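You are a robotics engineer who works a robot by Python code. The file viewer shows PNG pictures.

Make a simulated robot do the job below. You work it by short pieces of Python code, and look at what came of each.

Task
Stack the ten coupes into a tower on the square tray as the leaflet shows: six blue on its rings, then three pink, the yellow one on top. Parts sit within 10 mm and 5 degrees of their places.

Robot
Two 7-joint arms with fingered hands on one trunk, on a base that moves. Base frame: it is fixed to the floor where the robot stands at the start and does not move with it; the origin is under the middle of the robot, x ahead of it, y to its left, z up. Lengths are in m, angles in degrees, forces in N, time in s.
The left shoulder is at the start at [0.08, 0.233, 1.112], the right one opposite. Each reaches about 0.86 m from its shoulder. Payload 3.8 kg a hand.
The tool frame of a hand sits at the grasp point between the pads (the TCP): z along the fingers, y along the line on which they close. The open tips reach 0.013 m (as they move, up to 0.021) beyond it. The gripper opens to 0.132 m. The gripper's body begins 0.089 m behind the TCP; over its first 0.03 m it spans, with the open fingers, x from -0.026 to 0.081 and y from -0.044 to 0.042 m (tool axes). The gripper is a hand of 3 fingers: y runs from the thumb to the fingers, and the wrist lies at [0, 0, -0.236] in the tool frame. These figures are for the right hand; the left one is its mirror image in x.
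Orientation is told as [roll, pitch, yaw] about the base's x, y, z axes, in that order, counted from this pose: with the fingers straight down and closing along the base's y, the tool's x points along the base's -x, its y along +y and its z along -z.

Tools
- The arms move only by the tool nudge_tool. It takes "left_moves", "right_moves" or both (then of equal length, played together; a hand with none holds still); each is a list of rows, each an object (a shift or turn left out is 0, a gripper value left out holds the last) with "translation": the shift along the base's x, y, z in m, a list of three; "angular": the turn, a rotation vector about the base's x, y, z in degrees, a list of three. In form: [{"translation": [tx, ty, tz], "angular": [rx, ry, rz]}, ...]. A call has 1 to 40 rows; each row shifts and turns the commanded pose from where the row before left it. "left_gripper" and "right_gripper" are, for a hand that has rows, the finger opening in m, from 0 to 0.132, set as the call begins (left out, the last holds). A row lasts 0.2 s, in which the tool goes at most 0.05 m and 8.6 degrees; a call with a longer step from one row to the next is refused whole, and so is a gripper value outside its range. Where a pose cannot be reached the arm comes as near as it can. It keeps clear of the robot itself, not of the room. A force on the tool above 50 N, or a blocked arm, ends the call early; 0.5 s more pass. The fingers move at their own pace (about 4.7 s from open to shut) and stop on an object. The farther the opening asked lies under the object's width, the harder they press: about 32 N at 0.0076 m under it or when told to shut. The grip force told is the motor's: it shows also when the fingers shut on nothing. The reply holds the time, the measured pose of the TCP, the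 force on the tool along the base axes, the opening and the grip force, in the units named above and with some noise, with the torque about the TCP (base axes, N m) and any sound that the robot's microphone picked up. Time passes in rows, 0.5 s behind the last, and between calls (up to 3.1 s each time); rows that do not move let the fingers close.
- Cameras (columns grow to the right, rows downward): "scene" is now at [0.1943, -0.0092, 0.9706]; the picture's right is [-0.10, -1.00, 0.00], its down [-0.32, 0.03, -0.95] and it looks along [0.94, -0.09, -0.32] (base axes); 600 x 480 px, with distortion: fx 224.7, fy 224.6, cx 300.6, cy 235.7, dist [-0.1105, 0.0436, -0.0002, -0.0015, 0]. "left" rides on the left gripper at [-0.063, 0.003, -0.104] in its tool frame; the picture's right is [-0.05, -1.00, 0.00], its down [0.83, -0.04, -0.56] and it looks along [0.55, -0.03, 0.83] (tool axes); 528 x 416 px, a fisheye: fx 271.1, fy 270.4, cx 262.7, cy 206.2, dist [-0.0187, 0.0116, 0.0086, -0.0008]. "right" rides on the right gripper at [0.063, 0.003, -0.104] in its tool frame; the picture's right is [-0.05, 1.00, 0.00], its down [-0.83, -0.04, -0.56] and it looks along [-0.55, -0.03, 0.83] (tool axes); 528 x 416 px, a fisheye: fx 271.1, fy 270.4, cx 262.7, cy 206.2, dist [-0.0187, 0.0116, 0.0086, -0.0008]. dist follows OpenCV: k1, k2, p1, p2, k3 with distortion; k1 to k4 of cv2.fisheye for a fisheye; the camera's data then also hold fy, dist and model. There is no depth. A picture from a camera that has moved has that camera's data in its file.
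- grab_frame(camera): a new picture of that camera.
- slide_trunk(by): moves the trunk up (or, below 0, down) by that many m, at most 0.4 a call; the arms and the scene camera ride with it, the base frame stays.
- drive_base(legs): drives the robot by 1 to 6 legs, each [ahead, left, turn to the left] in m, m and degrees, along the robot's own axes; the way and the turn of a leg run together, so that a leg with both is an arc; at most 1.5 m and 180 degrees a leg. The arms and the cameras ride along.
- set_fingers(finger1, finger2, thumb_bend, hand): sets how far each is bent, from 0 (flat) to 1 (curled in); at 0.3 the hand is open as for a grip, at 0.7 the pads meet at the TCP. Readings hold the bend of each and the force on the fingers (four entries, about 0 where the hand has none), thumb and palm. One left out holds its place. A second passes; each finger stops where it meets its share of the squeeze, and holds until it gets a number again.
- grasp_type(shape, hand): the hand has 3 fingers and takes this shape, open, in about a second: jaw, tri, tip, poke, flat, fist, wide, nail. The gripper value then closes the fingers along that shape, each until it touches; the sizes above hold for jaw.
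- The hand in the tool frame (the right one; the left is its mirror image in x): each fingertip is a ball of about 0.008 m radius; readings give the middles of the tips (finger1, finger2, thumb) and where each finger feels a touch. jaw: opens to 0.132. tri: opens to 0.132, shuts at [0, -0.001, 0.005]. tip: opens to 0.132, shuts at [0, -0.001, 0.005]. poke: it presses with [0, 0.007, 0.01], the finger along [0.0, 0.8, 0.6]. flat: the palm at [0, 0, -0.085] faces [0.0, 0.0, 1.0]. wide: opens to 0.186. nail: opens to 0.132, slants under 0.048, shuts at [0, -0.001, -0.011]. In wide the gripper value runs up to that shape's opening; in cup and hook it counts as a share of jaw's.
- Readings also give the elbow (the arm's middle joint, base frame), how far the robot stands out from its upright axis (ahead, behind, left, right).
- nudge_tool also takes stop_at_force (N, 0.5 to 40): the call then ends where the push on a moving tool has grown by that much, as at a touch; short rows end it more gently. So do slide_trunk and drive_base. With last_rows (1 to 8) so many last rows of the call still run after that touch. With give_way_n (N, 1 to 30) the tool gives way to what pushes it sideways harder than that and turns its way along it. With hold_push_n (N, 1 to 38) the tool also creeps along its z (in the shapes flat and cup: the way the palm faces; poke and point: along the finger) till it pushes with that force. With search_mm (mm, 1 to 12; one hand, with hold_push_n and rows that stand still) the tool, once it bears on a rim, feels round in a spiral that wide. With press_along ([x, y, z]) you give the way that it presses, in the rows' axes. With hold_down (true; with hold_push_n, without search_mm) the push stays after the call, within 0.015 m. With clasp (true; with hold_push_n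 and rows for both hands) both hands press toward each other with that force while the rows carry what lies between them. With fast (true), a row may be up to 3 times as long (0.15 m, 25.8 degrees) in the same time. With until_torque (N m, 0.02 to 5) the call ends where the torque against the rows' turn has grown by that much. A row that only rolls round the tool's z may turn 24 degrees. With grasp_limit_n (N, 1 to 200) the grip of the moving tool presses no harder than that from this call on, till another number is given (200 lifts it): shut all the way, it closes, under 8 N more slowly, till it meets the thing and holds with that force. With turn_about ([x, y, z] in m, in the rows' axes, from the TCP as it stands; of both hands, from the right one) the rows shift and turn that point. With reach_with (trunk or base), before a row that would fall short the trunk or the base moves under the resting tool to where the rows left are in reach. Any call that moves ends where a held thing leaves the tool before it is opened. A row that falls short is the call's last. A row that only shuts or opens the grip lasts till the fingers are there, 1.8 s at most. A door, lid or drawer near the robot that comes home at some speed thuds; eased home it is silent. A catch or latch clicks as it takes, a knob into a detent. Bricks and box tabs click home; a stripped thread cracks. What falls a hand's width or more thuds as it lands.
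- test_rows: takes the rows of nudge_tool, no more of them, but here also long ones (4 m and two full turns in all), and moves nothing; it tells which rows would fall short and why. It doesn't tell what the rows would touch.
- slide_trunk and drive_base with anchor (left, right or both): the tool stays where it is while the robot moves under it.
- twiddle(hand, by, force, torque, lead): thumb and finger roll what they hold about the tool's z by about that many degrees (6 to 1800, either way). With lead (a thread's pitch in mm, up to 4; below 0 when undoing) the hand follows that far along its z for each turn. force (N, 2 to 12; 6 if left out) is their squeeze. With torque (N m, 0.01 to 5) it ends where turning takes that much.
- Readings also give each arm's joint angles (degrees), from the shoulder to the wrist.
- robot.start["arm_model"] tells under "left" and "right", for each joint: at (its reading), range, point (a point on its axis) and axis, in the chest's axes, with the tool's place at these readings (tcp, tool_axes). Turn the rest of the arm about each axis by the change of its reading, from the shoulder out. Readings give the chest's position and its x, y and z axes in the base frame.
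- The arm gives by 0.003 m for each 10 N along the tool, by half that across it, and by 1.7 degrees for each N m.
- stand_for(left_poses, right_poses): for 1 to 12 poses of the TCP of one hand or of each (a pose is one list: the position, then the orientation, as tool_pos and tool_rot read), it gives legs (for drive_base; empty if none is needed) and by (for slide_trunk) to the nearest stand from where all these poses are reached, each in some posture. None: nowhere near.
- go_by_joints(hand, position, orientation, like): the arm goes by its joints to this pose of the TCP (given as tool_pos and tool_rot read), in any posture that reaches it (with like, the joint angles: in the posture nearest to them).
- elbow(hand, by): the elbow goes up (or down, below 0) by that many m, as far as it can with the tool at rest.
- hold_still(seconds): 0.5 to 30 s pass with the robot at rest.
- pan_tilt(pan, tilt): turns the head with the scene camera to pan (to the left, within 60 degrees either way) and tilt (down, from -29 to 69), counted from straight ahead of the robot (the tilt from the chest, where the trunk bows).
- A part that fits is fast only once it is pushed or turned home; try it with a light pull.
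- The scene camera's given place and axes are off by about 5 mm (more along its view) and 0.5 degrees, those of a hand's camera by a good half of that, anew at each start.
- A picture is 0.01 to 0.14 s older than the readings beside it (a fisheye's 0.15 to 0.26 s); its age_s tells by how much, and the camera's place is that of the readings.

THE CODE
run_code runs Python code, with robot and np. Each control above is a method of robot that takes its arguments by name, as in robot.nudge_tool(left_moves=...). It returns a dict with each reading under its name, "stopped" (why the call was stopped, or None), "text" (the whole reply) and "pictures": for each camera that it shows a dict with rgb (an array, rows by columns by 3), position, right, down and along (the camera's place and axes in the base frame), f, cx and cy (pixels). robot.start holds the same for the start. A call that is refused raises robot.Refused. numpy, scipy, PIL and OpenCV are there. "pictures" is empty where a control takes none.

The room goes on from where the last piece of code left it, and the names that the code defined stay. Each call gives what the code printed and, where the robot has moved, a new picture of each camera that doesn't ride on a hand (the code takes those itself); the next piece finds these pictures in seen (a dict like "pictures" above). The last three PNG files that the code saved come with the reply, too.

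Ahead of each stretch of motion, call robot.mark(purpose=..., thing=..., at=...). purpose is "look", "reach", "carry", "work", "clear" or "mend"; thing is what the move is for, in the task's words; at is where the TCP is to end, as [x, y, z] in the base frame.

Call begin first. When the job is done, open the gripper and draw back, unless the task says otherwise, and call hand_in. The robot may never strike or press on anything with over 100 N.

Request:
begin()

```text
The code runs in /workdir/runs/start0.
t: 0.0
left_tool_pos: [0.4876, 0.1333, 1.1414]
left_tool_rot: [0.0, 0.0, 0.0]
left_force: [0.1, -0.7, 0.3]
left_wrist_torque: [0.0, -0.02, 0.01]
left_gripper_width: 0.1318
left_grasp_force: 0.0
left_shape: jaw
left_bend: [0.3, 0.3, 0.3]
left_finger forces: [0.1, 0.1, 0.1, 0.1, 0.0, 0.1]
left_fingertips: [[-0.0113, 0.0733, 0.0049], [0.0118, 0.0733, 0.0049], [-0.0002, -0.0745, 0.004]]
left_joint angles: [130.4, 57.7, -62.2, 85.3, -68.4, 115.2, -25.6]
left_elbow: [0.3498, 0.3629, 1.2388]
right_tool_pos: [0.2774, -0.1249, 1.0934]
right_tool_rot: [0.1, 0.0, 0.0]
right_force: [-0.2, 1.0, 0.0]
right_wrist_torque: [0.0, 0.03, 0.01]
right_gripper_width: 0.132
right_grasp_force: 0.1
right_shape: jaw
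right_bend: [0.3, 0.3, 0.3]
right_finger forces: [0.0, 0.1, 0.0, 0.0, 0.1, 0.0]
right_fingertips: [[0.0119, 0.0745, 0.0043], [-0.0121, 0.0741, 0.005], [0.0006, -0.0745, 0.0038]]
right_joint angles: [122.5, 63.0, -41.5, 130.8, 131.8, -108.0, 17.4]
right_elbow: [0.3382, -0.3955, 1.217]
trunk travel left (down, up): [-0.397, 0.085]
robot x, y, heading: [0.0, -0.0031, 0.1]
stands out: [0.575, 0.28, 0.434, 0.472]
chest position: [0.0342, 0.0, 1.0973]
chest axes: [[0.9116, 0.0, -0.4112], [0.0, 1.0, 0.0], [0.4112, 0.0, 0.9116]]
head pan, tilt: [-5.5, 18.5]
at 0 s; pictures: scene
```

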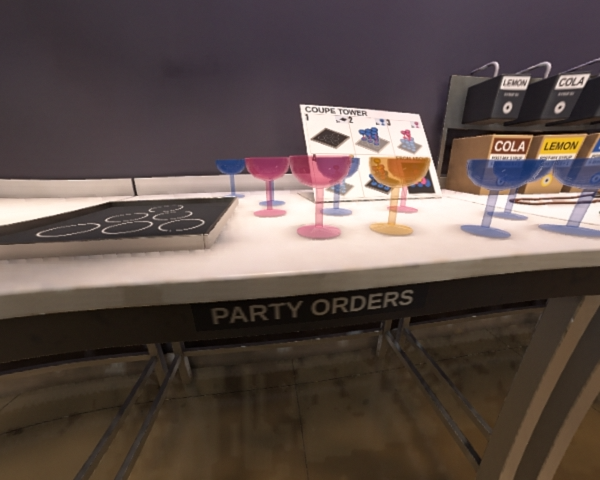

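```python
from PIL import Image
import cv2, json
print(robot.start.keys())
print(robot.start['arm_model'])
for k,v in robot.start['pictures'].items():
    print(k,{a:(b if a!='rgb' else b.shape) for a,b in v.items()})
P={}
for c in ['scene','left','right']:
    r=robot.grab_frame(camera=c)
    p=r['pictures'][c]; P[c]=p
    print(c,{a:(b if a!='rgb' else b.shape) for a,b in p.items()})
    im=Image.fromarray(p['rgb']); im.resize((im.width*2,im.height*2),Image.LANCZOS).save(c+'.png')
print(r['text'])
```

```text
dict_keys(['stopped', 'text', 't', 'left_tool_pos', 'left_tool_rot', 'left_force', 'left_wrist_torque', 'left_gripper_width', 'left_grasp_force', 'left_shape', 'left_bend', 'left_finger forces', 'left_fingertips', 'left_joint angles', 'left_elbow', 'right_tool_pos', 'right_tool_rot', 'right_force', 'right_wrist_torque', 'right_gripper_width', 'right_grasp_force', 'right_shape', 'right_bend', 'right_finger forces', 'right_fingertips', 'right_joint angles', 'right_elbow', 'trunk travel left (down, up)', 'robot x, y, heading', 'stands out', 'chest position', 'chest axes', 'head pan, tilt', 'pictures', 'arm_model'])
{'left': {'at': [130.41, 57.68, -62.22, 85.3, -68.45, 115.16, -25.63], 'range': [[-66.0, 170.0], [-23.0, 147.0], [-147.0, 147.0], [2.0, 144.0], [-164.0, 164.0], [-115.0, 115.0], [-172.0, 172.0]], 'point': [[0.02, 0.1739, 0.0], [0.0355, 0.233, 0.0321], [0.0915, 0.2789, 0.0962], [0.2262, 0.3606, 0.2605], [0.2603, 0.299, 0.3311], [0.2972, 0.1338, 0.4421], [0.3198, 0.1338, 0.392]], 'axis': [[0.0, -0.9553, -0.2955], [-0.6483, -0.225, 0.7274], [-0.5791, -0.4746, -0.6629], [0.804, -0.1976, -0.5609], [-0.1822, 0.816, -0.5486], [0.8218, 0.4327, 0.3706], [-0.4111, 0.0, 0.9116]], 'slides': [False, False, False, False, False, False, False], 'tcp': [0.3944, 0.1338, 0.2267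], 'tool_axes': [[-0.9116, -0.0002, -0.4111], [-0.0001, 1.0, -0.0001], [0.4111, 0.0, -0.9116]]}, 'right': {'at': [122.48, 63.01, -41.5, 130.81, 131.77, -107.98, 17.4], 'range': [[-66.0, 170.0], [-23.0, 147.0], [-147.0, 147.0], [2.0, 144.0], [-164.0, 164.0], [-115.0, 115.0], [-172.0, 172.0]], 'point': [[0.02, -0.1739, 0.0], [0.0372, -0.2336, 0.03], [0.0941, -0.2892, 0.085], [0.2267, -0.3981, 0.2346], [0.2032, -0.3109, 0.2769], [0.1252, -0.1272, 0.3105], [0.1478, -0.1271, 0.2603]], 'axis': [[0.0, -0.9553, 0.2955], [0.537, -0.2493, -0.8059], [0.5879, -0.5745, 0.5695], [-0.8089, -0.4188, 0.4126], [-0.3853, 0.9078, 0.166], [0.8701, 0.2974, 0.3931], [0.4114, 0.0011, -0.9115]], 'slides': [False, False, False, False, False, False, False], 'tcp': [0.2224, -0.1269, 0.095], 'tool_axes': [[-0.9115, 0.0018, -0.4114], [0.0011, 1.0, 0.0017], [0.4114, 0.0011, -0.9115]]}}
scene {'position': array([ 0.1943, -0.0092,  0.9706]), 'right': array([-0.0956, -0.9954,  0.    ]), 'down': array([-0.3151,  0.0302, -0.9486]), 'along': array([ 0.9442, -0.0907, -0.3165]), 'f': 224.7, 'cx': 300.6, 'cy': 235.7, 'fy': 224.6, 'dist': array([-0.1105,  0.0436, -0.0002, -0.0015,  0.    ]), 'model': 'radial', 'age_s': 0.043, 'rgb': (480, 600, 3)}
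right {'position': array([ 0.2134, -0.126 ,  1.196 ]), 'right': array([ 5.440e-02,  9.986e-01, -4.000e-04]), 'down': array([ 0.83  , -0.0451,  0.5559]), 'along': array([ 0.5551, -0.0306, -0.8312]), 'f': 271.1, 'cx': 262.7, 'cy': 206.2, 'fy': 270.4, 'dist': array([-0.0187,  0.0116,  0.0086, -0.0008]), 'model': 'fisheye', 'age_s': 0.236, 'rgb': (416, 528, 3)}
left {'position': array([0.5504, 0.1368, 1.2442]), 'right': array([ 0.0519, -0.9986, -0.0011]), 'down': array([-0.8306, -0.0438,  0.5551]), 'along': array([-0.5545, -0.0279, -0.8317]), 'f': 271.1, 'cx': 262.7, 'cy': 206.2, 'fy': 270.4, 'dist': array([-0.0187,  0.0116,  0.0086, -0.0008]), 'model': 'fisheye', 'age_s': 0.231, 'rgb': (416, 528, 3)}
scene {'position': array([ 0.1943, -0.0092,  0.9706]), 'right': array([-0.0956, -0.9954,  0.    ]), 'down': array([-0.3151,  0.0302, -0.9486]), 'along': array([ 0.9442, -0.0907, -0.3165]), 'f': 224.7, 'cx': 300.6, 'cy': 235.7, 'fy': 224.6, 'dist': array([-0.1105,  0.0436, -0.0002, -0.0015,  0.    ]), 'model': 'radial', 'age_s': 0.043, 'rgb': (480, 600, 3)}
left {'position': array([0.5504, 0.1368, 1.2442]), 'right': array([ 0.0519, -0.9986, -0.0011]), 'down': array([-0.8306, -0.0438,  0.5551]), 'along': array([-0.5545, -0.0279, -0.8317]), 'f': 271.1, 'cx': 262.7, 'cy': 206.2, 'fy': 270.4, 'dist': array([-0.0187,  0.0116,  0.0086, -0.0008]), 'model': 'fisheye', 'age_s': 0.231, 'rgb': (416, 528, 3)}
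right {'position': array([ 0.2134, -0.126 ,  1.196 ]), 'right': array([ 5.440e-02,  9.986e-01, -4.000e-04]), 'down': array([ 0.83  , -0.0451,  0.5559]), 'along': array([ 0.5551, -0.0306, -0.8312]), 'f': 271.1, 'cx': 262.7, 'cy': 206.2, 'fy': 270.4, 'dist': array([-0.0187,  0.0116,  0.0086, -0.0008]), 'model': 'fisheye', 'age_s': 0.236, 'rgb': (416, 528, 3)}
taken
at 0 s; pictures: scene.png, left.png, right.png
```

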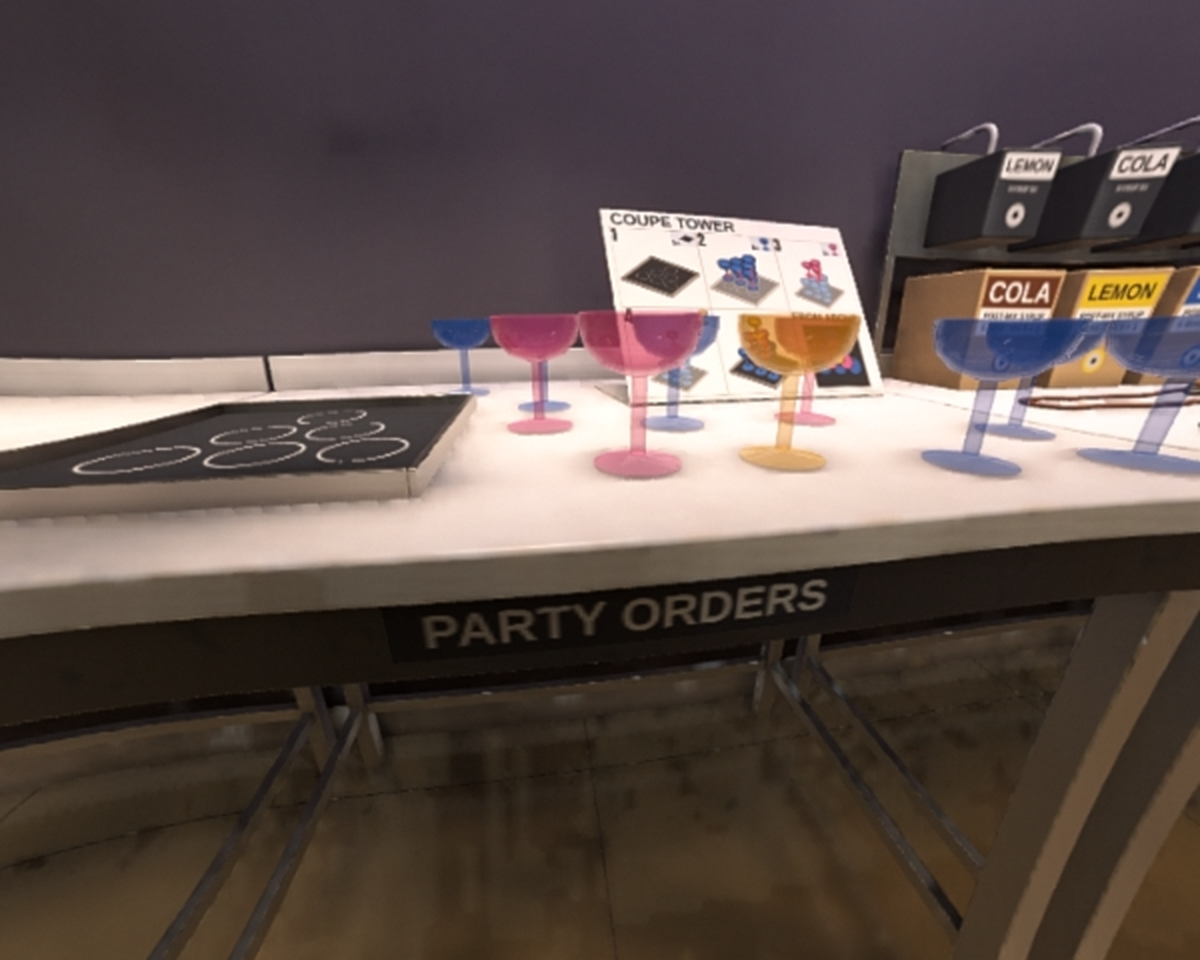

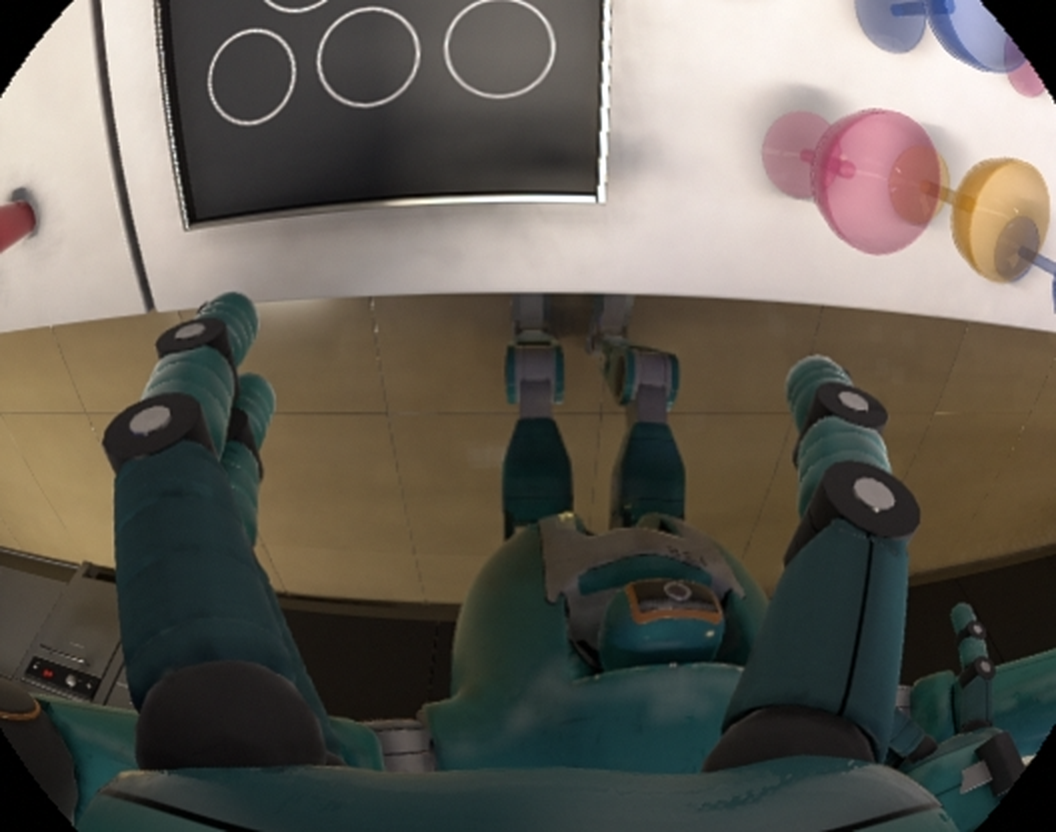

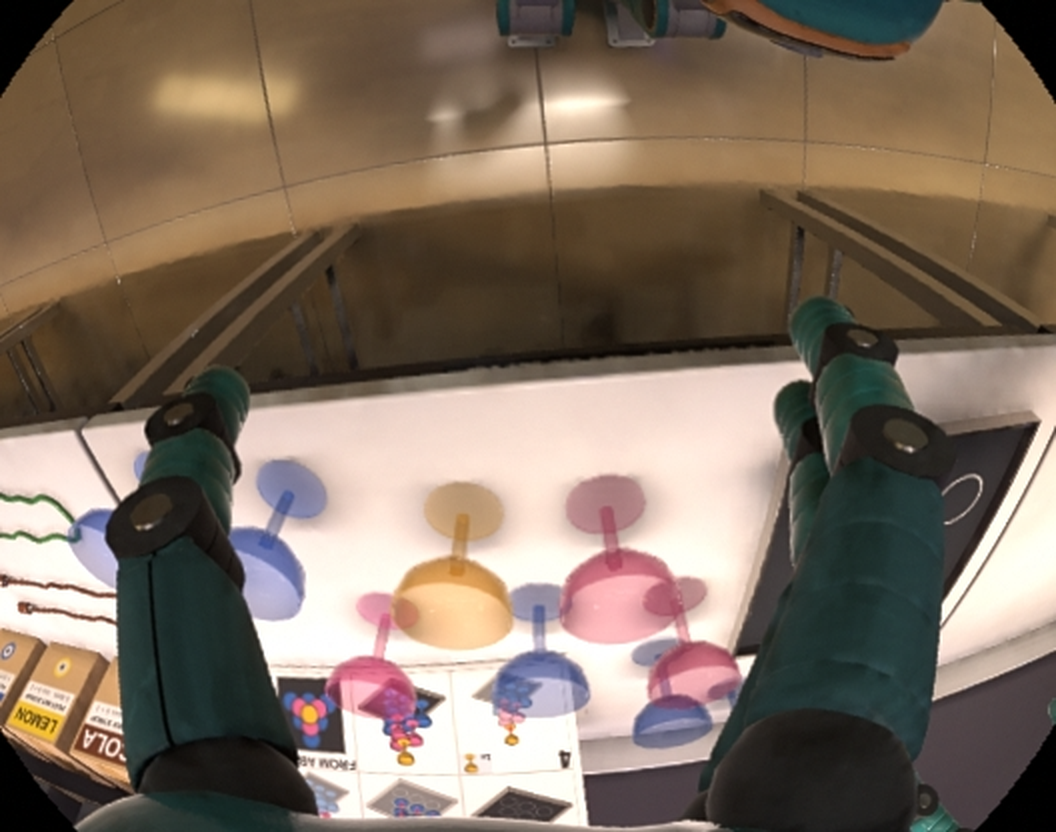

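```python
from scipy.spatial.transform import Rotation as Rot
from scipy.optimize import least_squares
def Kof(p): return np.array([[p['f'],0,p['cx']],[0,p.get('fy',p['f']),p['cy']],[0,0,1.]])
def Rof(p):
    R=np.array([p['right'],p['down'],p['along']],float)
    u,s,vt=np.linalg.svd(R); return u@vt
def proj(p,X):
    X=np.atleast_2d(np.array(X,float)); Y=(X-p['position'])@Rof(p).T
    d=np.array(p['dist'],float)
    if p['model']=='fisheye':
        r=np.hypot(Y[:,0],Y[:,1]); th=np.arctan2(r,Y[:,2])
        td=th*(1+d[0]*th**2+d[1]*th**4+d[2]*th**6+d[3]*th**8)
        s=td/np.maximum(r,1e-12); x=Y[:,0]*s; y=Y[:,1]*s
    else:
        a=Y[:,0]/Y[:,2]; b=Y[:,1]/Y[:,2]; r2=a*a+b*b
        k=1+d[0]*r2+d[1]*r2**2+d[4]*r2**3
        x=a*k+2*d[2]*a*b+d[3]*(r2+2*a*a); y=b*k+d[2]*(r2+2*b*b)+2*d[3]*a*b
    return np.stack([p['f']*x+p['cx'],p['fy']*y+p['cy']],1)
def ray(p,uv):
    uv=np.atleast_2d(np.array(uv,float)); d=np.array(p['dist'],float)
    if p['model']=='fisheye':
        x=(uv[:,0]-p['cx'])/p['f']; y=(uv[:,1]-p['cy'])/p['fy']; td=np.hypot(x,y); th=td.copy()
        for _ in range(20):
            f=th*(1+d[0]*th**2+d[1]*th**4+d[2]*th**6+d[3]*th**8)-td
            g=1+3*d[0]*th**2+5*d[1]*th**4+7*d[2]*th**6+9*d[3]*th**8
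            th-=f/g
        s=np.sin(th)/np.maximum(td,1e-12); Y=np.stack([x*s,y*s,np.cos(th)],1)
    else:
        n=cv2.undistortPointsIter(uv.reshape(-1,1,2),Kof(p),d,None,None,(cv2.TERM_CRITERIA_COUNT|cv2.TERM_CRITERIA_EPS,100,1e-10)).reshape(-1,2)
        Y=np.c_[n,np.ones(len(n))]; Y/=np.linalg.norm(Y,axis=1)[:,None]
    return Y@Rof(p)
def onz(p,uv,z):
    D=ray(p,uv); t=(z-p['position'][2])/D[:,2]
    return p['position']+D*t[:,None]
def tri(obs):
    A=np.zeros((3,3)); b=np.zeros(3)
    for p,uv in obs:
        d=ray(p,uv)[0]; M=np.eye(3)-np.outer(d,d); A+=M; b+=M@p['position']
    X=np.linalg.solve(A,b)
    return X,[np.round(proj(p,X)[0]-uv,1) for p,uv in obs]
def crop(p,box,s,name,grid=True,marks=None):
    rgb=p['rgb'] if isinstance(p,dict) else p
    x0,y0,x1,y1=box
    im=cv2.resize(np.ascontiguousarray(rgb[y0:y1,x0:x1]),None,fx=s,fy=s,interpolation=cv2.INTER_CUBIC)
    if grid:
        st=20 if s<7 else 10
        for x in range((x0//st+1)*st,x1,st):
            X=int((x-x0+.5)*s); cv2.line(im,(X,0),(X,8),(0,255,0),1); cv2.putText(im,str(x),(X-12,20),0,0.4,(0,200,0),1)
        for y in range((y0//st+1)*st,y1,st):
            Y=int((y-y0+.5)*s); cv2.line(im,(0,Y),(8,Y),(0,255,0),1); cv2.putText(im,str(y),(10,Y+4),0,0.4,(0,200,0),1)
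    if marks is not None:
        for m,col in marks:
            for u,v in np.atleast_2d(m):
                if np.isfinite(u) and abs(u)<5000 and abs(v)<5000:
                    cv2.circle(im,(int(round((u-x0+.5)*s-.5)),int(round((v-y0+.5)*s-.5))),1,col,-1)
    Image.fromarray(im).save(name)
def avg(cam,n=6):
    ps=[robot.grab_frame(camera=cam)['pictures'][cam] for _ in range(n)]
    p=dict(ps[-1]); p['rgb']=np.mean([q['rgb'].astype(float) for q in ps],0).round().astype(np.uint8); return p
S0=avg('scene');L0=avg('left');R0=avg('right')
crop(S0,(290,95,450,210),7,'a.png')
crop(R0,(120,320,310,416),6,'b.png')
for nm,s,l,r in [('pinkfoot',(319,232),(401,77),(303,252)),('yfoot',(391,229),(459,92),(231.5,255))]:
    print(nm,tri([(S0,np.array(s)),(L0,np.array(l)),(R0,np.array(r))]))
print(tri([(S0,np.array((181.5,224.5))),(L0,np.array((249.5,23.5)))]))
print(tri([(S0,np.array((127,227))),(L0,np.array((184,28)))]))
print(tri([(S0,np.array((69,229.5))),(L0,np.array((125.5,38)))]))
```

```text
pinkfoot (array([ 0.53697281, -0.07230107,  0.85958172]), [array([0.1, 0.9]), array([1.4, 0.1]), array([1.2, 0.1])])
yfoot (array([ 0.5380093 , -0.19564827,  0.8590458 ]), [array([-1. ,  1.9]), array([2.7, 1.2]), array([1.3, 0.3])])
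(array([0.58241313, 0.1593435 , 0.86821932]), [array([ 2.2, -0.3]), array([-2.6,  1. ])])
(array([0.57655863, 0.24894657, 0.86761064]), [array([4.1, 0.1]), array([-3.7,  2.4])])
(array([0.570728  , 0.33913188, 0.86670145]), [array([6.1, 0.6]), array([-3.7,  3.3])])
at 0 s; pictures: a.png, b.png
```

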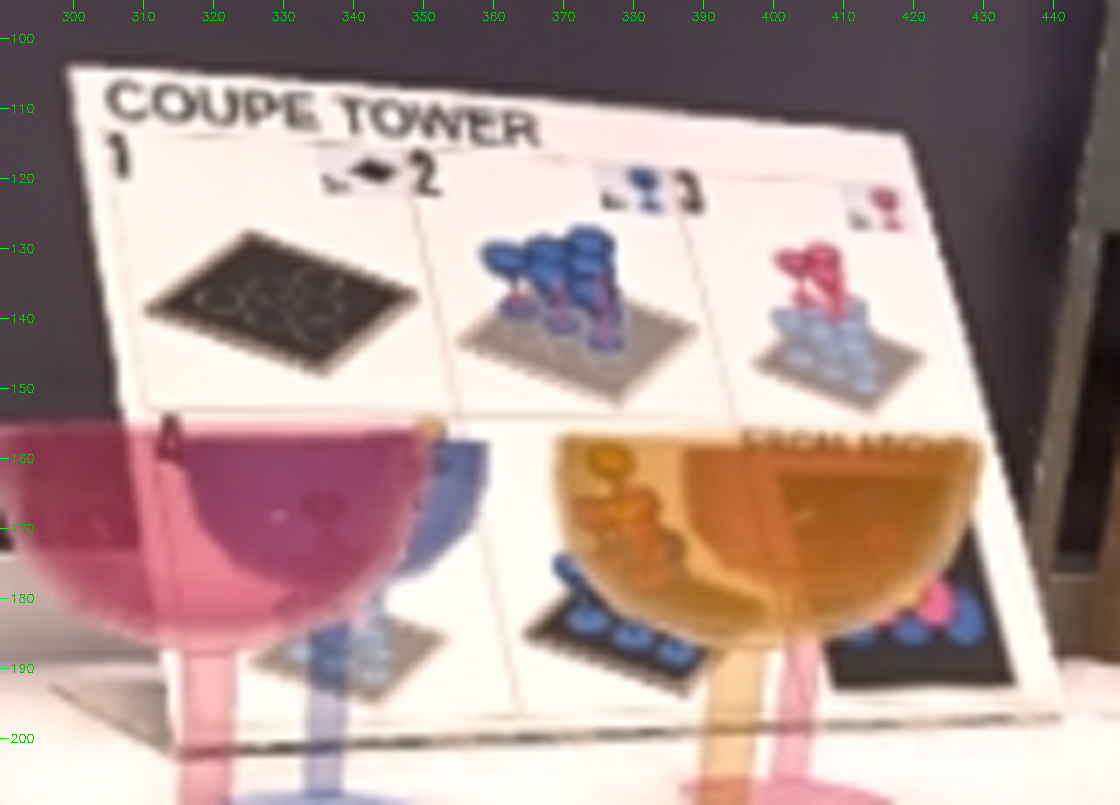

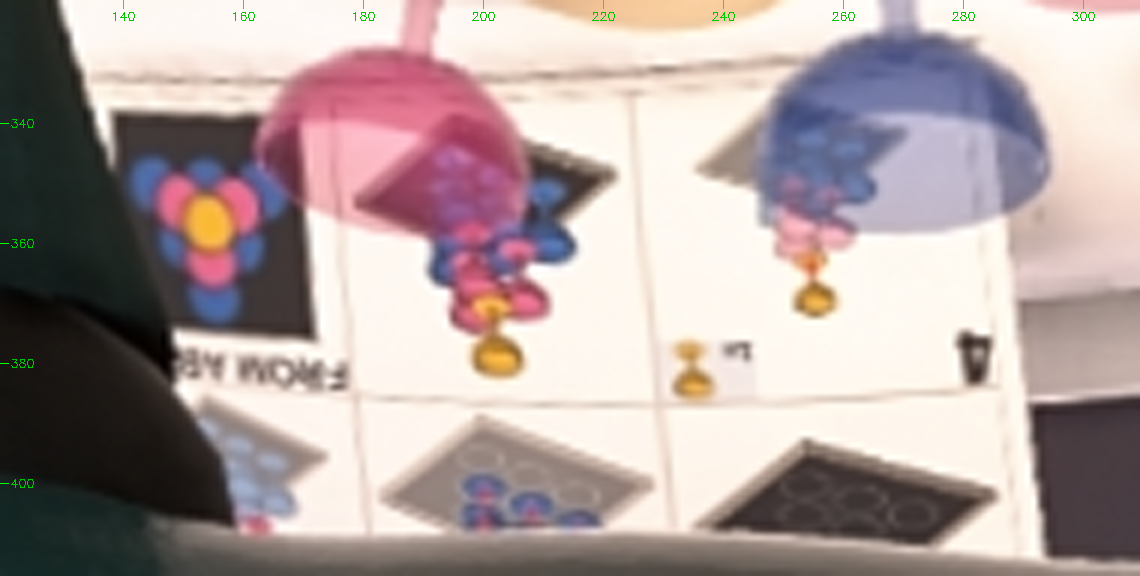

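```python
crop(S0,(200,145,440,250),6,'a.png')
crop(S0,(440,145,600,250),7,'b.png')
crop(S0,(0,185,250,270),6,'c.png')
```

```text
at 0 s; pictures: a.png, b.png, c.png
```

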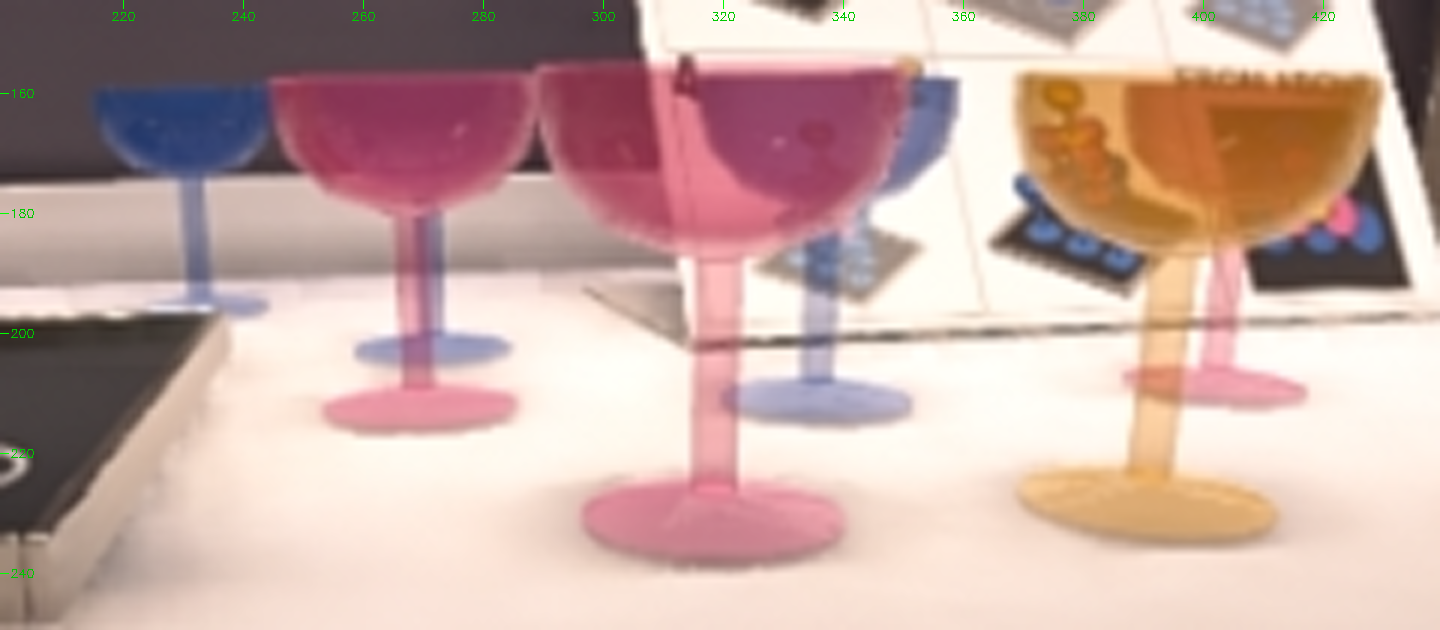

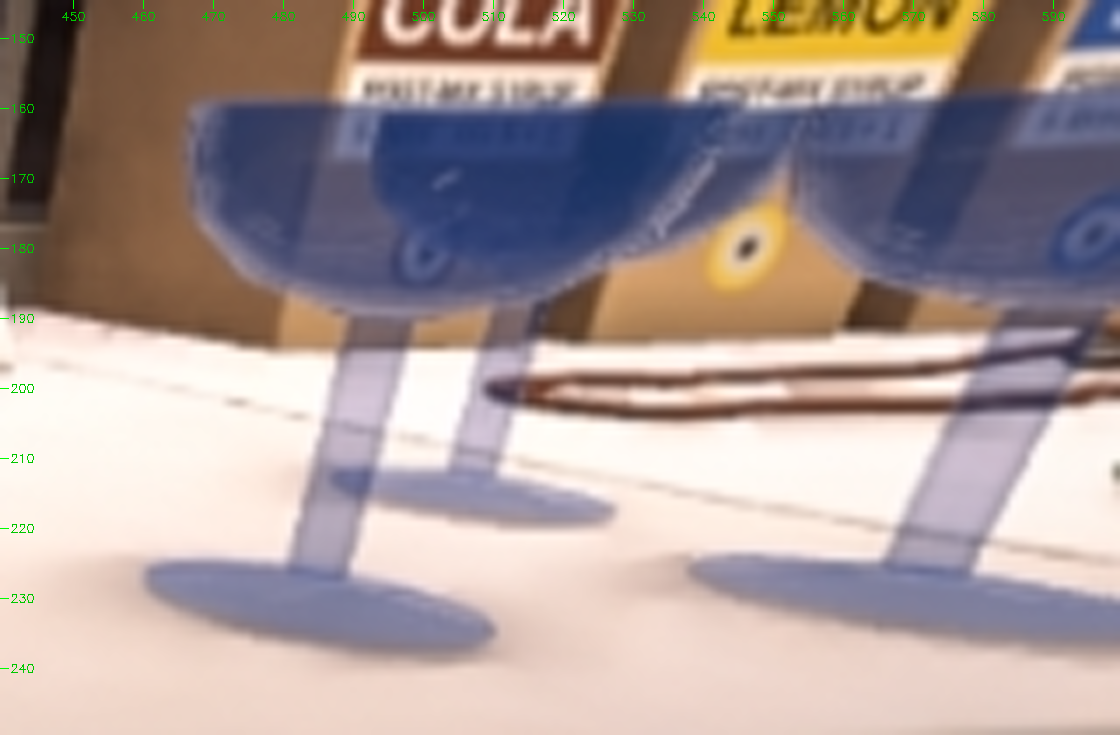

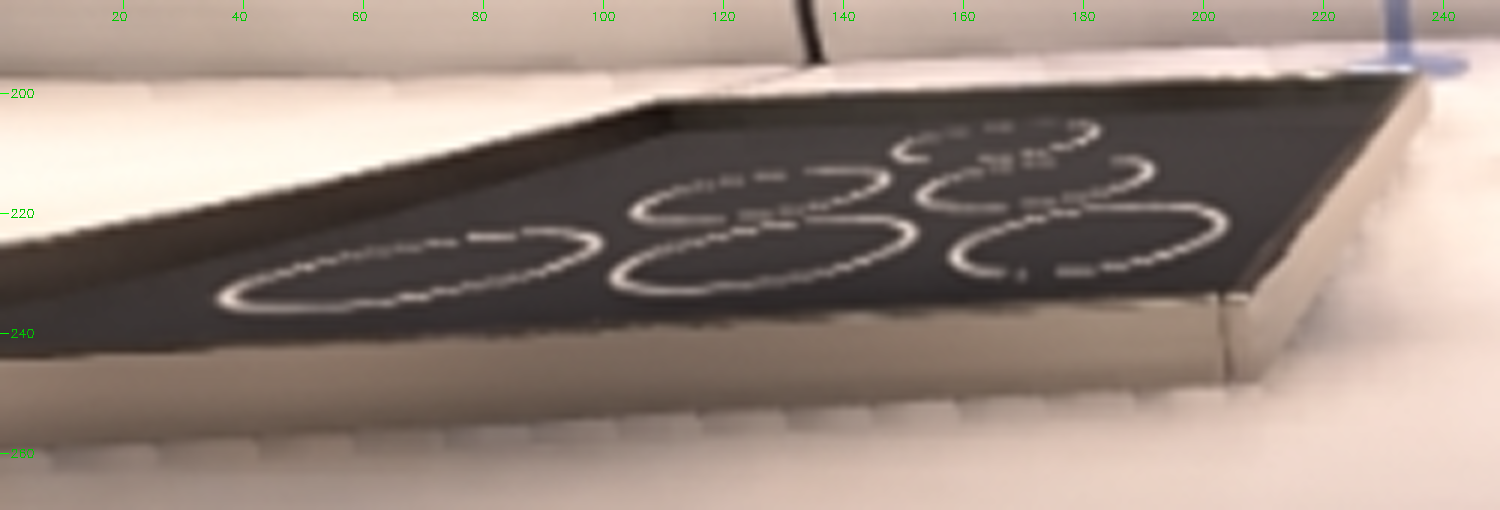

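```python
np.set_printoptions(precision=4,suppress=True,linewidth=160)
feet={'p1':(318.3,231),'y':(390.7,228.3),'p2':(269.3,212.5),'b5':(271.5,202.5),'b6':(233,195.5),'b4':(335.7,211.3),'p3':(402,209),'b1':(484.5,230.5),'b3':(506.5,215.3),'b2':(570,229.5)}
zt=0.856
G={}
for k,uv in feet.items():
    X=onz(S0,uv,0.860)[0]; G[k]=X[:2]; print(k,X)
rings0={'A':(181,224),'B':(127,226.5),'C':(69,229),'D':(172,215),'E':(126.5,217),'F':(165.5,208)}
for k,uv in rings0.items(): print(k,onz(S0,uv,0.864)[0])
def circ(c,z,r,n=72):
    a=np.linspace(0,2*np.pi,n,endpoint=False); return np.c_[c[0]+r*np.cos(a),c[1]+r*np.sin(a),np.full(n,z)]
for p,nm in [(L0,'a.png'),(R0,'b.png')]:
    mk=[]
    for k,c in G.items():
        mk+=[(proj(p,circ(c,0.859,0.035)),(0,255,0)),(proj(p,circ(c,0.978,0.045)),(255,0,0))]
    crop(p,(0,0,528,416),3,nm,marks=mk)
print(onz(L0,[(100,152),(250,147),(400,152)],0.857))
print(onz(L0,[(93,114),(302,101)],0.877))
print(onz(S0,[(314,202),(440,197),(297,192)],0.859))
```

```text
p1 [ 0.546  -0.0725  0.86  ]
y [ 0.55   -0.2029  0.86  ]
p2 [0.6961 0.0137 0.86  ]
b5 [0.8256 0.0123 0.86  ]
b6 [0.982  0.1489 0.86  ]
b4 [ 0.6946 -0.1391  0.86  ]
p3 [ 0.7107 -0.3147  0.86  ]
b1 [ 0.5218 -0.3716  0.86  ]
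b3 [ 0.6289 -0.5399  0.86  ]
b2 [ 0.5123 -0.5353  0.86  ]
A [0.6008 0.1722 0.864 ]
B [0.5947 0.2684 0.864 ]
C [0.5886 0.365  0.864 ]
D [0.6799 0.2238 0.864 ]
E [0.6739 0.3194 0.864 ]
F [0.7641 0.2776 0.864 ]
[[ 0.3906  0.4115  0.857 ]
 [ 0.3997  0.1487  0.857 ]
 [ 0.4133 -0.0994  0.857 ]]
[[0.4647 0.3976 0.877 ]
 [0.4805 0.0801 0.877 ]]
[[ 0.8275 -0.1086  0.859 ]
 [ 0.913  -0.5773  0.859 ]
 [ 1.051  -0.0778  0.859 ]]
at 0 s; pictures: a.png, b.png
```

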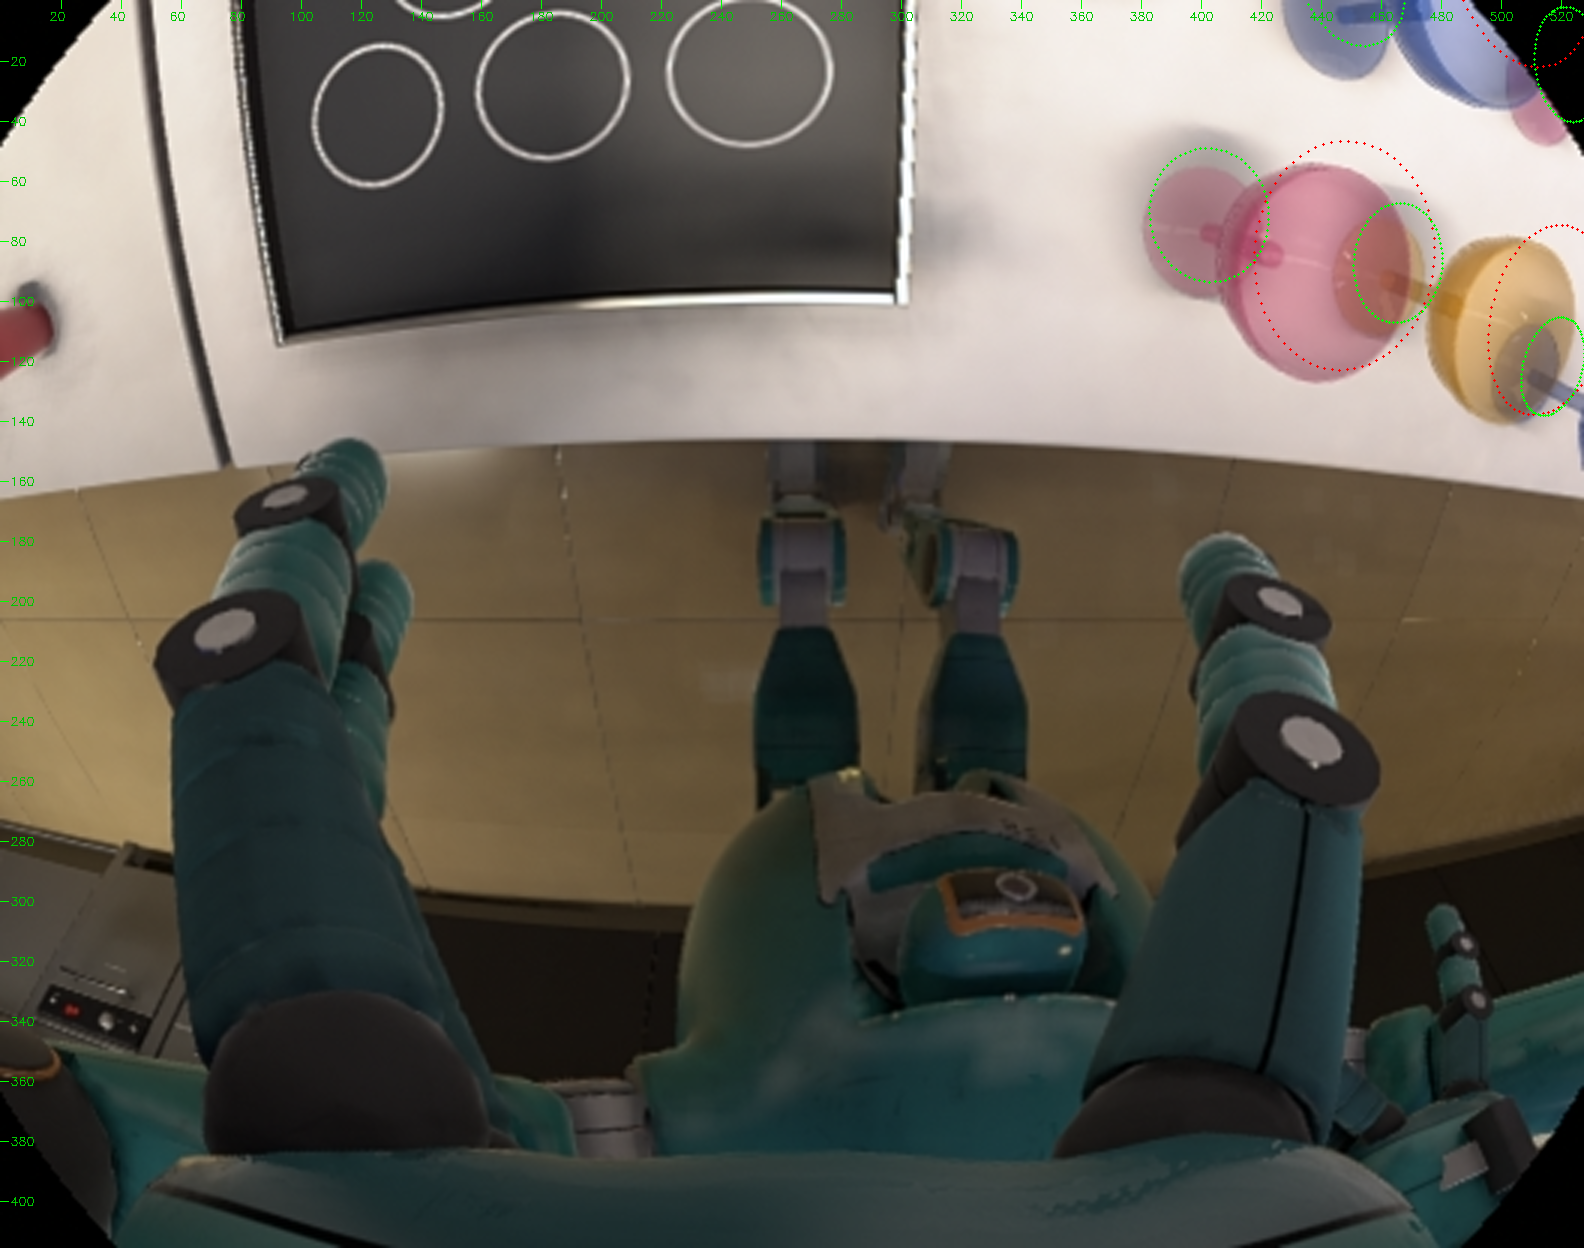

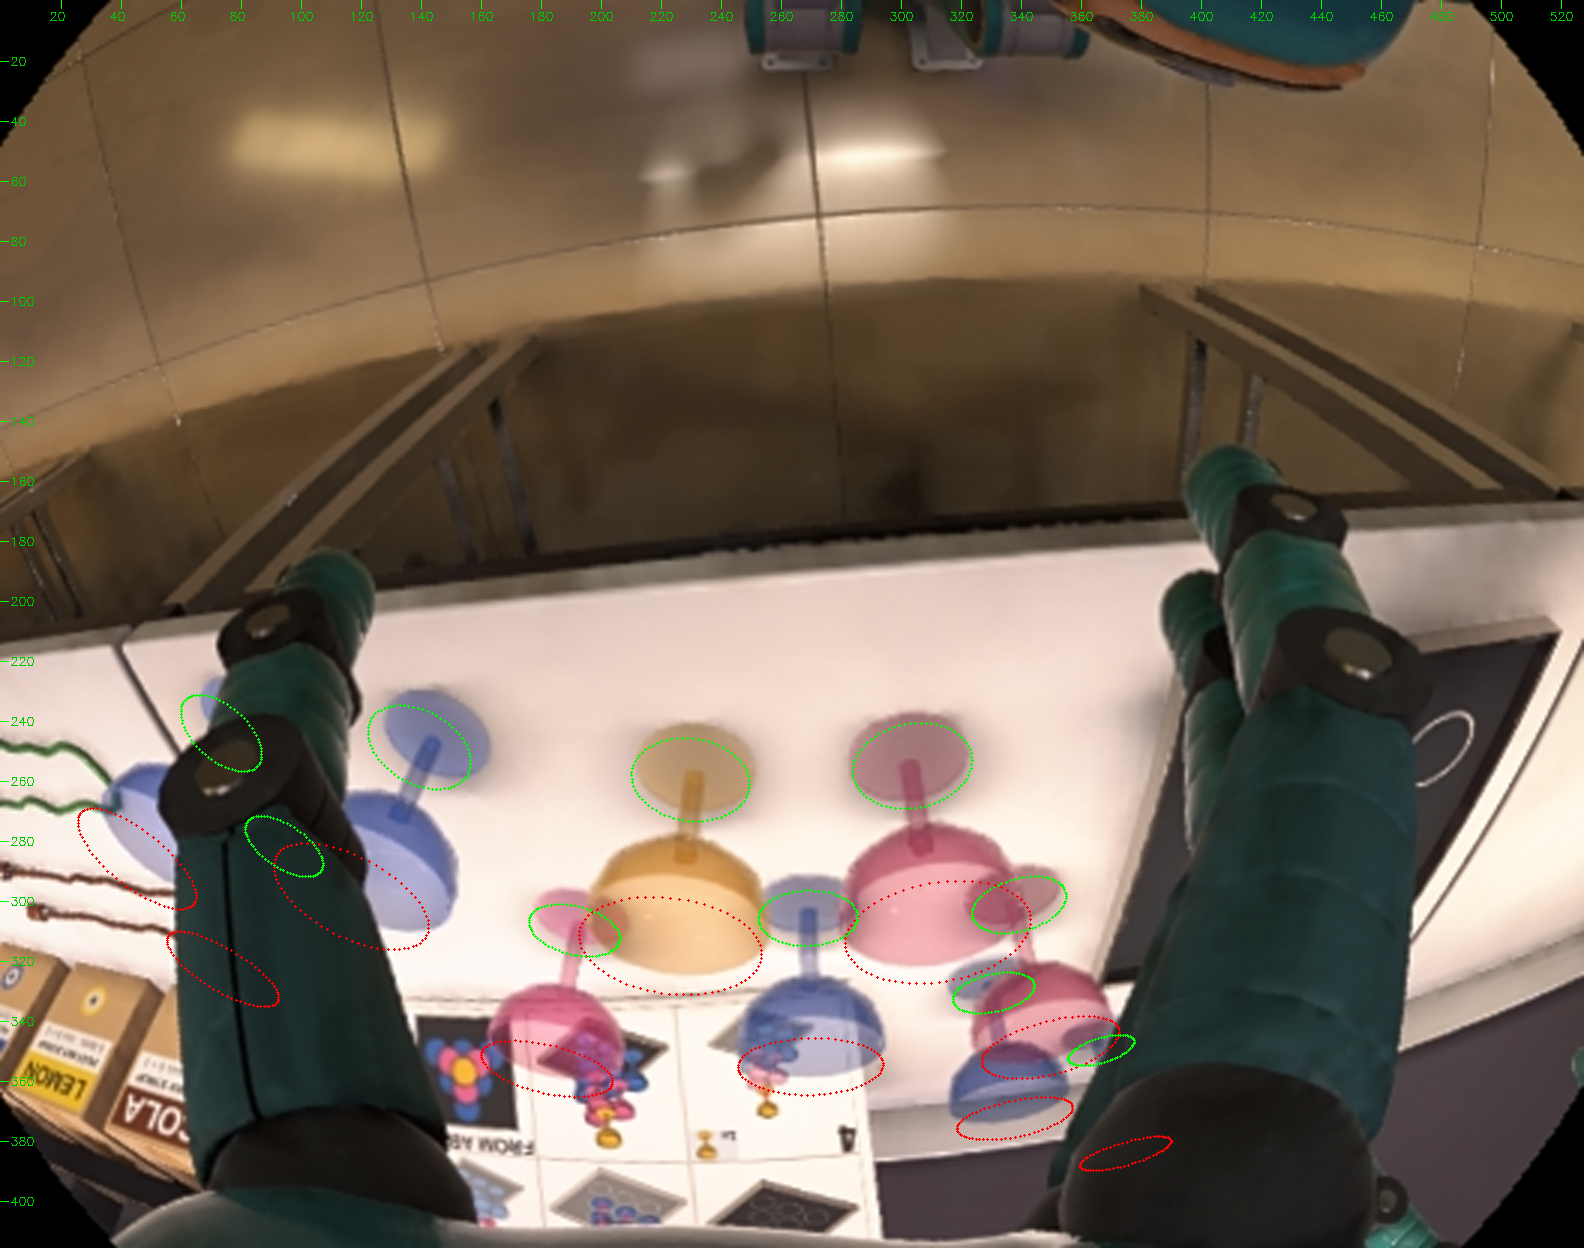

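```python
def cor(p,c):
    q=dict(p); R=Rof(p); q['position']=p['position']+c[:3]@R
    R2=Rot.from_rotvec(c[3:]).as_matrix().T@R
    q['right'],q['down'],q['along']=R2; return q
def t3(l): return (np.array(l,float)+.5)/3-.5
def tc(l,x0,y0,s): return (np.array(l,float)+.5)/s-.5+[x0,y0]
OB=[]
for k,l in {('p1','f'):[(1144,228),(1203,167),(1203,298)],('p1','r'):[(1318,164),(1320,381),(1411,270)],('y','f'):[(1425,280),(1380,220),(1378,338),(1334,280)],('y','r'):[(1512,238),(1574,320),(1505,422)],('b4','f'):[(1347,79),(1284,10)],('b4','r'):[(1500,107)],('p3','f'):[(1550,145),(1507,85)],('b1','f'):[(1493,380),(1530,326),(1560,365)],
 ('A','g'):[(668,72),(831,70),(749,145),(750,-1)],('B','g'):[(478,92),(628,80),(560,12),(546,158)],('C','g'):[(315,120),(442,108),(384,45),(371,185)],('E','g'):[(446,16)]}.items(): OB.append(('left',L0,k,t3(l)))
for k,l in {('p1','f'):[(850,760),(970,752),(915,712),(907,801)],('y','f'):[(637,762),(754,768),(695,723),(695,810)],('b1','f'):[(386,720),(490,748),(428,690),(450,778)],('b4','f'):[(810,876),(808,932)],('p3','f'):[(535,908),(570,888),(628,921)],('p2','f'):[(1061,886),(1025,865),(965,902)],('b5','f'):[(947,985)],
 ('p1','r'):[(915,964),(840,920)],('y','r'):[(688,973),(590,920)],('b4','r'):[(815,1075),(884,1040),(741,1040)],('p3','r'):[(488,1033),(580,1076)],('b5','r'):[(949,1100),(992,1121),(1068,1088)],('b1','r'):[(412,931),(456,895)],('b2','r'):[(102,812),(140,868)],('p2','r'):[(1025,1066)],('C','g'):[(1472,725),(1460,712),(1425,785)]}.items(): OB.append(('right',R0,k,t3(l)))
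for k,l in {('p1','f'):[(582,520),(846,522),(714,564)],('y','f'):[(1017,493),(1279,517),(1180,543)],('p2','f'):[(322,412),(518,406),(415,433)],('b5','f'):[(354,351),(512,347),(440,365)],('b4','f'):[(722,399),(914,404),(825,425)],('p3','f'):[(1123,380),(1308,393),(1240,408)],('b6','f'):[(269,305),(235,315)],
  ('p1','r'):[(534,66),(912,68),(720,63)],('y','r'):[(1016,74),(1384,77),(1120,72)],('p2','r'):[(270,77),(400,73)],('b4','r'):[(959,79)],('b6','r'):[(92,89),(180,86)]}.items(): OB.append(('scene',S0,k,tc(l,200,145,6)))
for k,l in {('b1','f'):[(143,578),(497,630),(400,652)],('b3','f'):[(331,480),(616,511),(540,527)],('b2','f'):[(687,569),(1050,639),(780,554)],('b1','r'):[(190,104)]}.items(): OB.append(('scene',S0,k,tc(l,440,145,7)))
for k,l in {('A','g'):[(955,257),(1222,223),(1075,271),(1150,206)],('B','g'):[(613,279),(913,235),(690,292),(850,218)],('C','g'):[(223,298),(598,242),(300,309),(540,232)],('D','g'):[(920,197),(1150,171),(975,208)],('E','g'):[(633,212),(886,180),(680,220),(830,171)],('F','g'):[(897,154),(1096,131),(1000,127)]}.items(): OB.append(('scene',S0,k,tc(l,0,185,6)))
names=list(G.keys())
LAT={'A':(-1/2/3**.5*2,-1),'B':(-1/3**.5,0),'C':(-1/3**.5,1),'D':(1/2/3**.5,-.5),'E':(1/2/3**.5,.5),'F':(2/3**.5,0)}
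def ringpos(k,cx,cy,th,s):
    a,b=LAT[k]; return np.array([cx+s*(a*np.cos(th)-b*np.sin(th)),cy+s*(a*np.sin(th)+b*np.cos(th))])
def sdist(curve,pts):
    a=curve; b=np.roll(curve,-1,0); d=b-a; L=(d*d).sum(1)+1e-12
    w=pts[:,None,:]-a[None]; t=np.clip((w*d).sum(2)/L,0,1); e=w-t[...,None]*d
    n=np.linalg.norm(e,axis=2); i=n.argmin(1); j=np.arange(len(pts))
    return n[j,i]*np.sign(d[i,0]*w[j,i,1]-d[i,1]*w[j,i,0])
def unpack(x):
    M={'cam':{'scene':x[0:6],'left':x[6:12],'right':x[12:18]}}
    M.update(dict(zip(['zf','zr','rf','rb','zg','rg','cx','cy','th','s'],x[18:28])))
    M['G']={k:x[28+2*i:30+2*i] for i,k in enumerate(names)}; return M
def res(x):
    M=unpack(x); out=[]
    for cam,p,(k,ty),pts in OB:
        q=cor(p,M['cam'][cam])
        if ty=='f': C=circ(M['G'][k],M['zf'],M['rf'])
        elif ty=='r': C=circ(M['G'][k],M['zr'],M['rb'])
        else: C=circ(ringpos(k,M['cx'],M['cy'],M['th'],M['s']),M['zg'],M['rg'])
        out.append(sdist(proj(q,C),pts)/0.4)
    out+=[x[0:3]/[.003,.003,.005],x[3:6]/np.radians(.35),x[6:9]/.002,x[9:12]/np.radians(.2),x[12:15]/.002,x[15:18]/np.radians(.2)]
    return np.concatenate(out)
x0=np.r_[np.zeros(18),0.859,0.972,0.034,0.044,0.864,0.037,0.635,0.26,0.05,0.092,np.concatenate([G[k]*0.97 for k in names])]
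sol=least_squares(res,x0,loss='soft_l1',x_scale=0.01)
M=unpack(sol.x); print(M); print(np.std(sol.fun))
sd=np.sqrt(np.diag(np.linalg.inv(sol.jac.T@sol.jac))); print(unpack(sd))
```

```text
{'cam': {'scene': array([ 0.0031,  0.0032,  0.0113, -0.0033, -0.0008,  0.0012]), 'left': array([ 0.0004,  0.0035, -0.0027,  0.0046, -0.0015,  0.0011]), 'right': array([ 0.002 , -0.0005,  0.0012,  0.0022, -0.0004, -0.0028])}, 'zf': np.float64(0.858616517292431), 'zr': np.float64(0.9708788626668304), 'rf': np.float64(0.03484939198346918), 'rb': np.float64(0.04452458524101812), 'zg': np.float64(0.8625177960964855), 'rg': np.float64(0.03604947292730957), 'cx': np.float64(0.6332096460576923), 'cy': np.float64(0.24982459766608164), 'th': np.float64(0.05069310882924689), 's': np.float64(0.09079271265208), 'G': {'p1': array([ 0.5359, -0.0728]), 'y': array([ 0.5378, -0.1947]), 'p2': array([0.6787, 0.0084]), 'b5': array([0.7873, 0.0047]), 'b6': array([0.9283, 0.1321]), 'b4': array([ 0.6736, -0.1353]), 'p3': array([ 0.6883, -0.3001]), 'b1': array([ 0.5096, -0.3502]), 'b3': array([ 0.6047, -0.5029]), 'b2': array([ 0.5039, -0.5062])}}
0.9421105540213641
{'cam': {'scene': array([0.0021, 0.0032, 0.0024, 0.0019, 0.003 , 0.0018]), 'left': array([0.0018, 0.0032, 0.0031, 0.0034, 0.0028, 0.0026]), 'right': array([0.0025, 0.0019, 0.0023, 0.003 , 0.0023, 0.0026])}, 'zf': np.float64(0.004063636549395514), 'zr': np.float64(0.0031127032393708327), 'rf': np.float64(0.0003948647497293639), 'rb': np.float64(0.000520893321410939), 'zg': np.float64(0.004013621007860482), 'rg': np.float64(0.00040743403648227936), 'cx': np.float64(0.004588433318747689), 'cy': np.float64(0.00287211567646116), 'th': np.float64(0.003911690530391724), 's': np.float64(0.000987555298907845), 'G': {'p1': array([0.0036, 0.0022]), 'y': array([0.0037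, 0.0032]), 'p2': array([0.0052, 0.0021]), 'b5': array([0.0069, 0.0023]), 'b6': array([0.0115, 0.0031]), 'b4': array([0.0049, 0.0027]), 'p3': array([0.0051, 0.0042]), 'b1': array([0.0035, 0.0046]), 'b3': array([0.0058, 0.0075]), 'b2': array([0.0041, 0.0066])}}
at 0 s; pictures: none, as the robot has not moved
```

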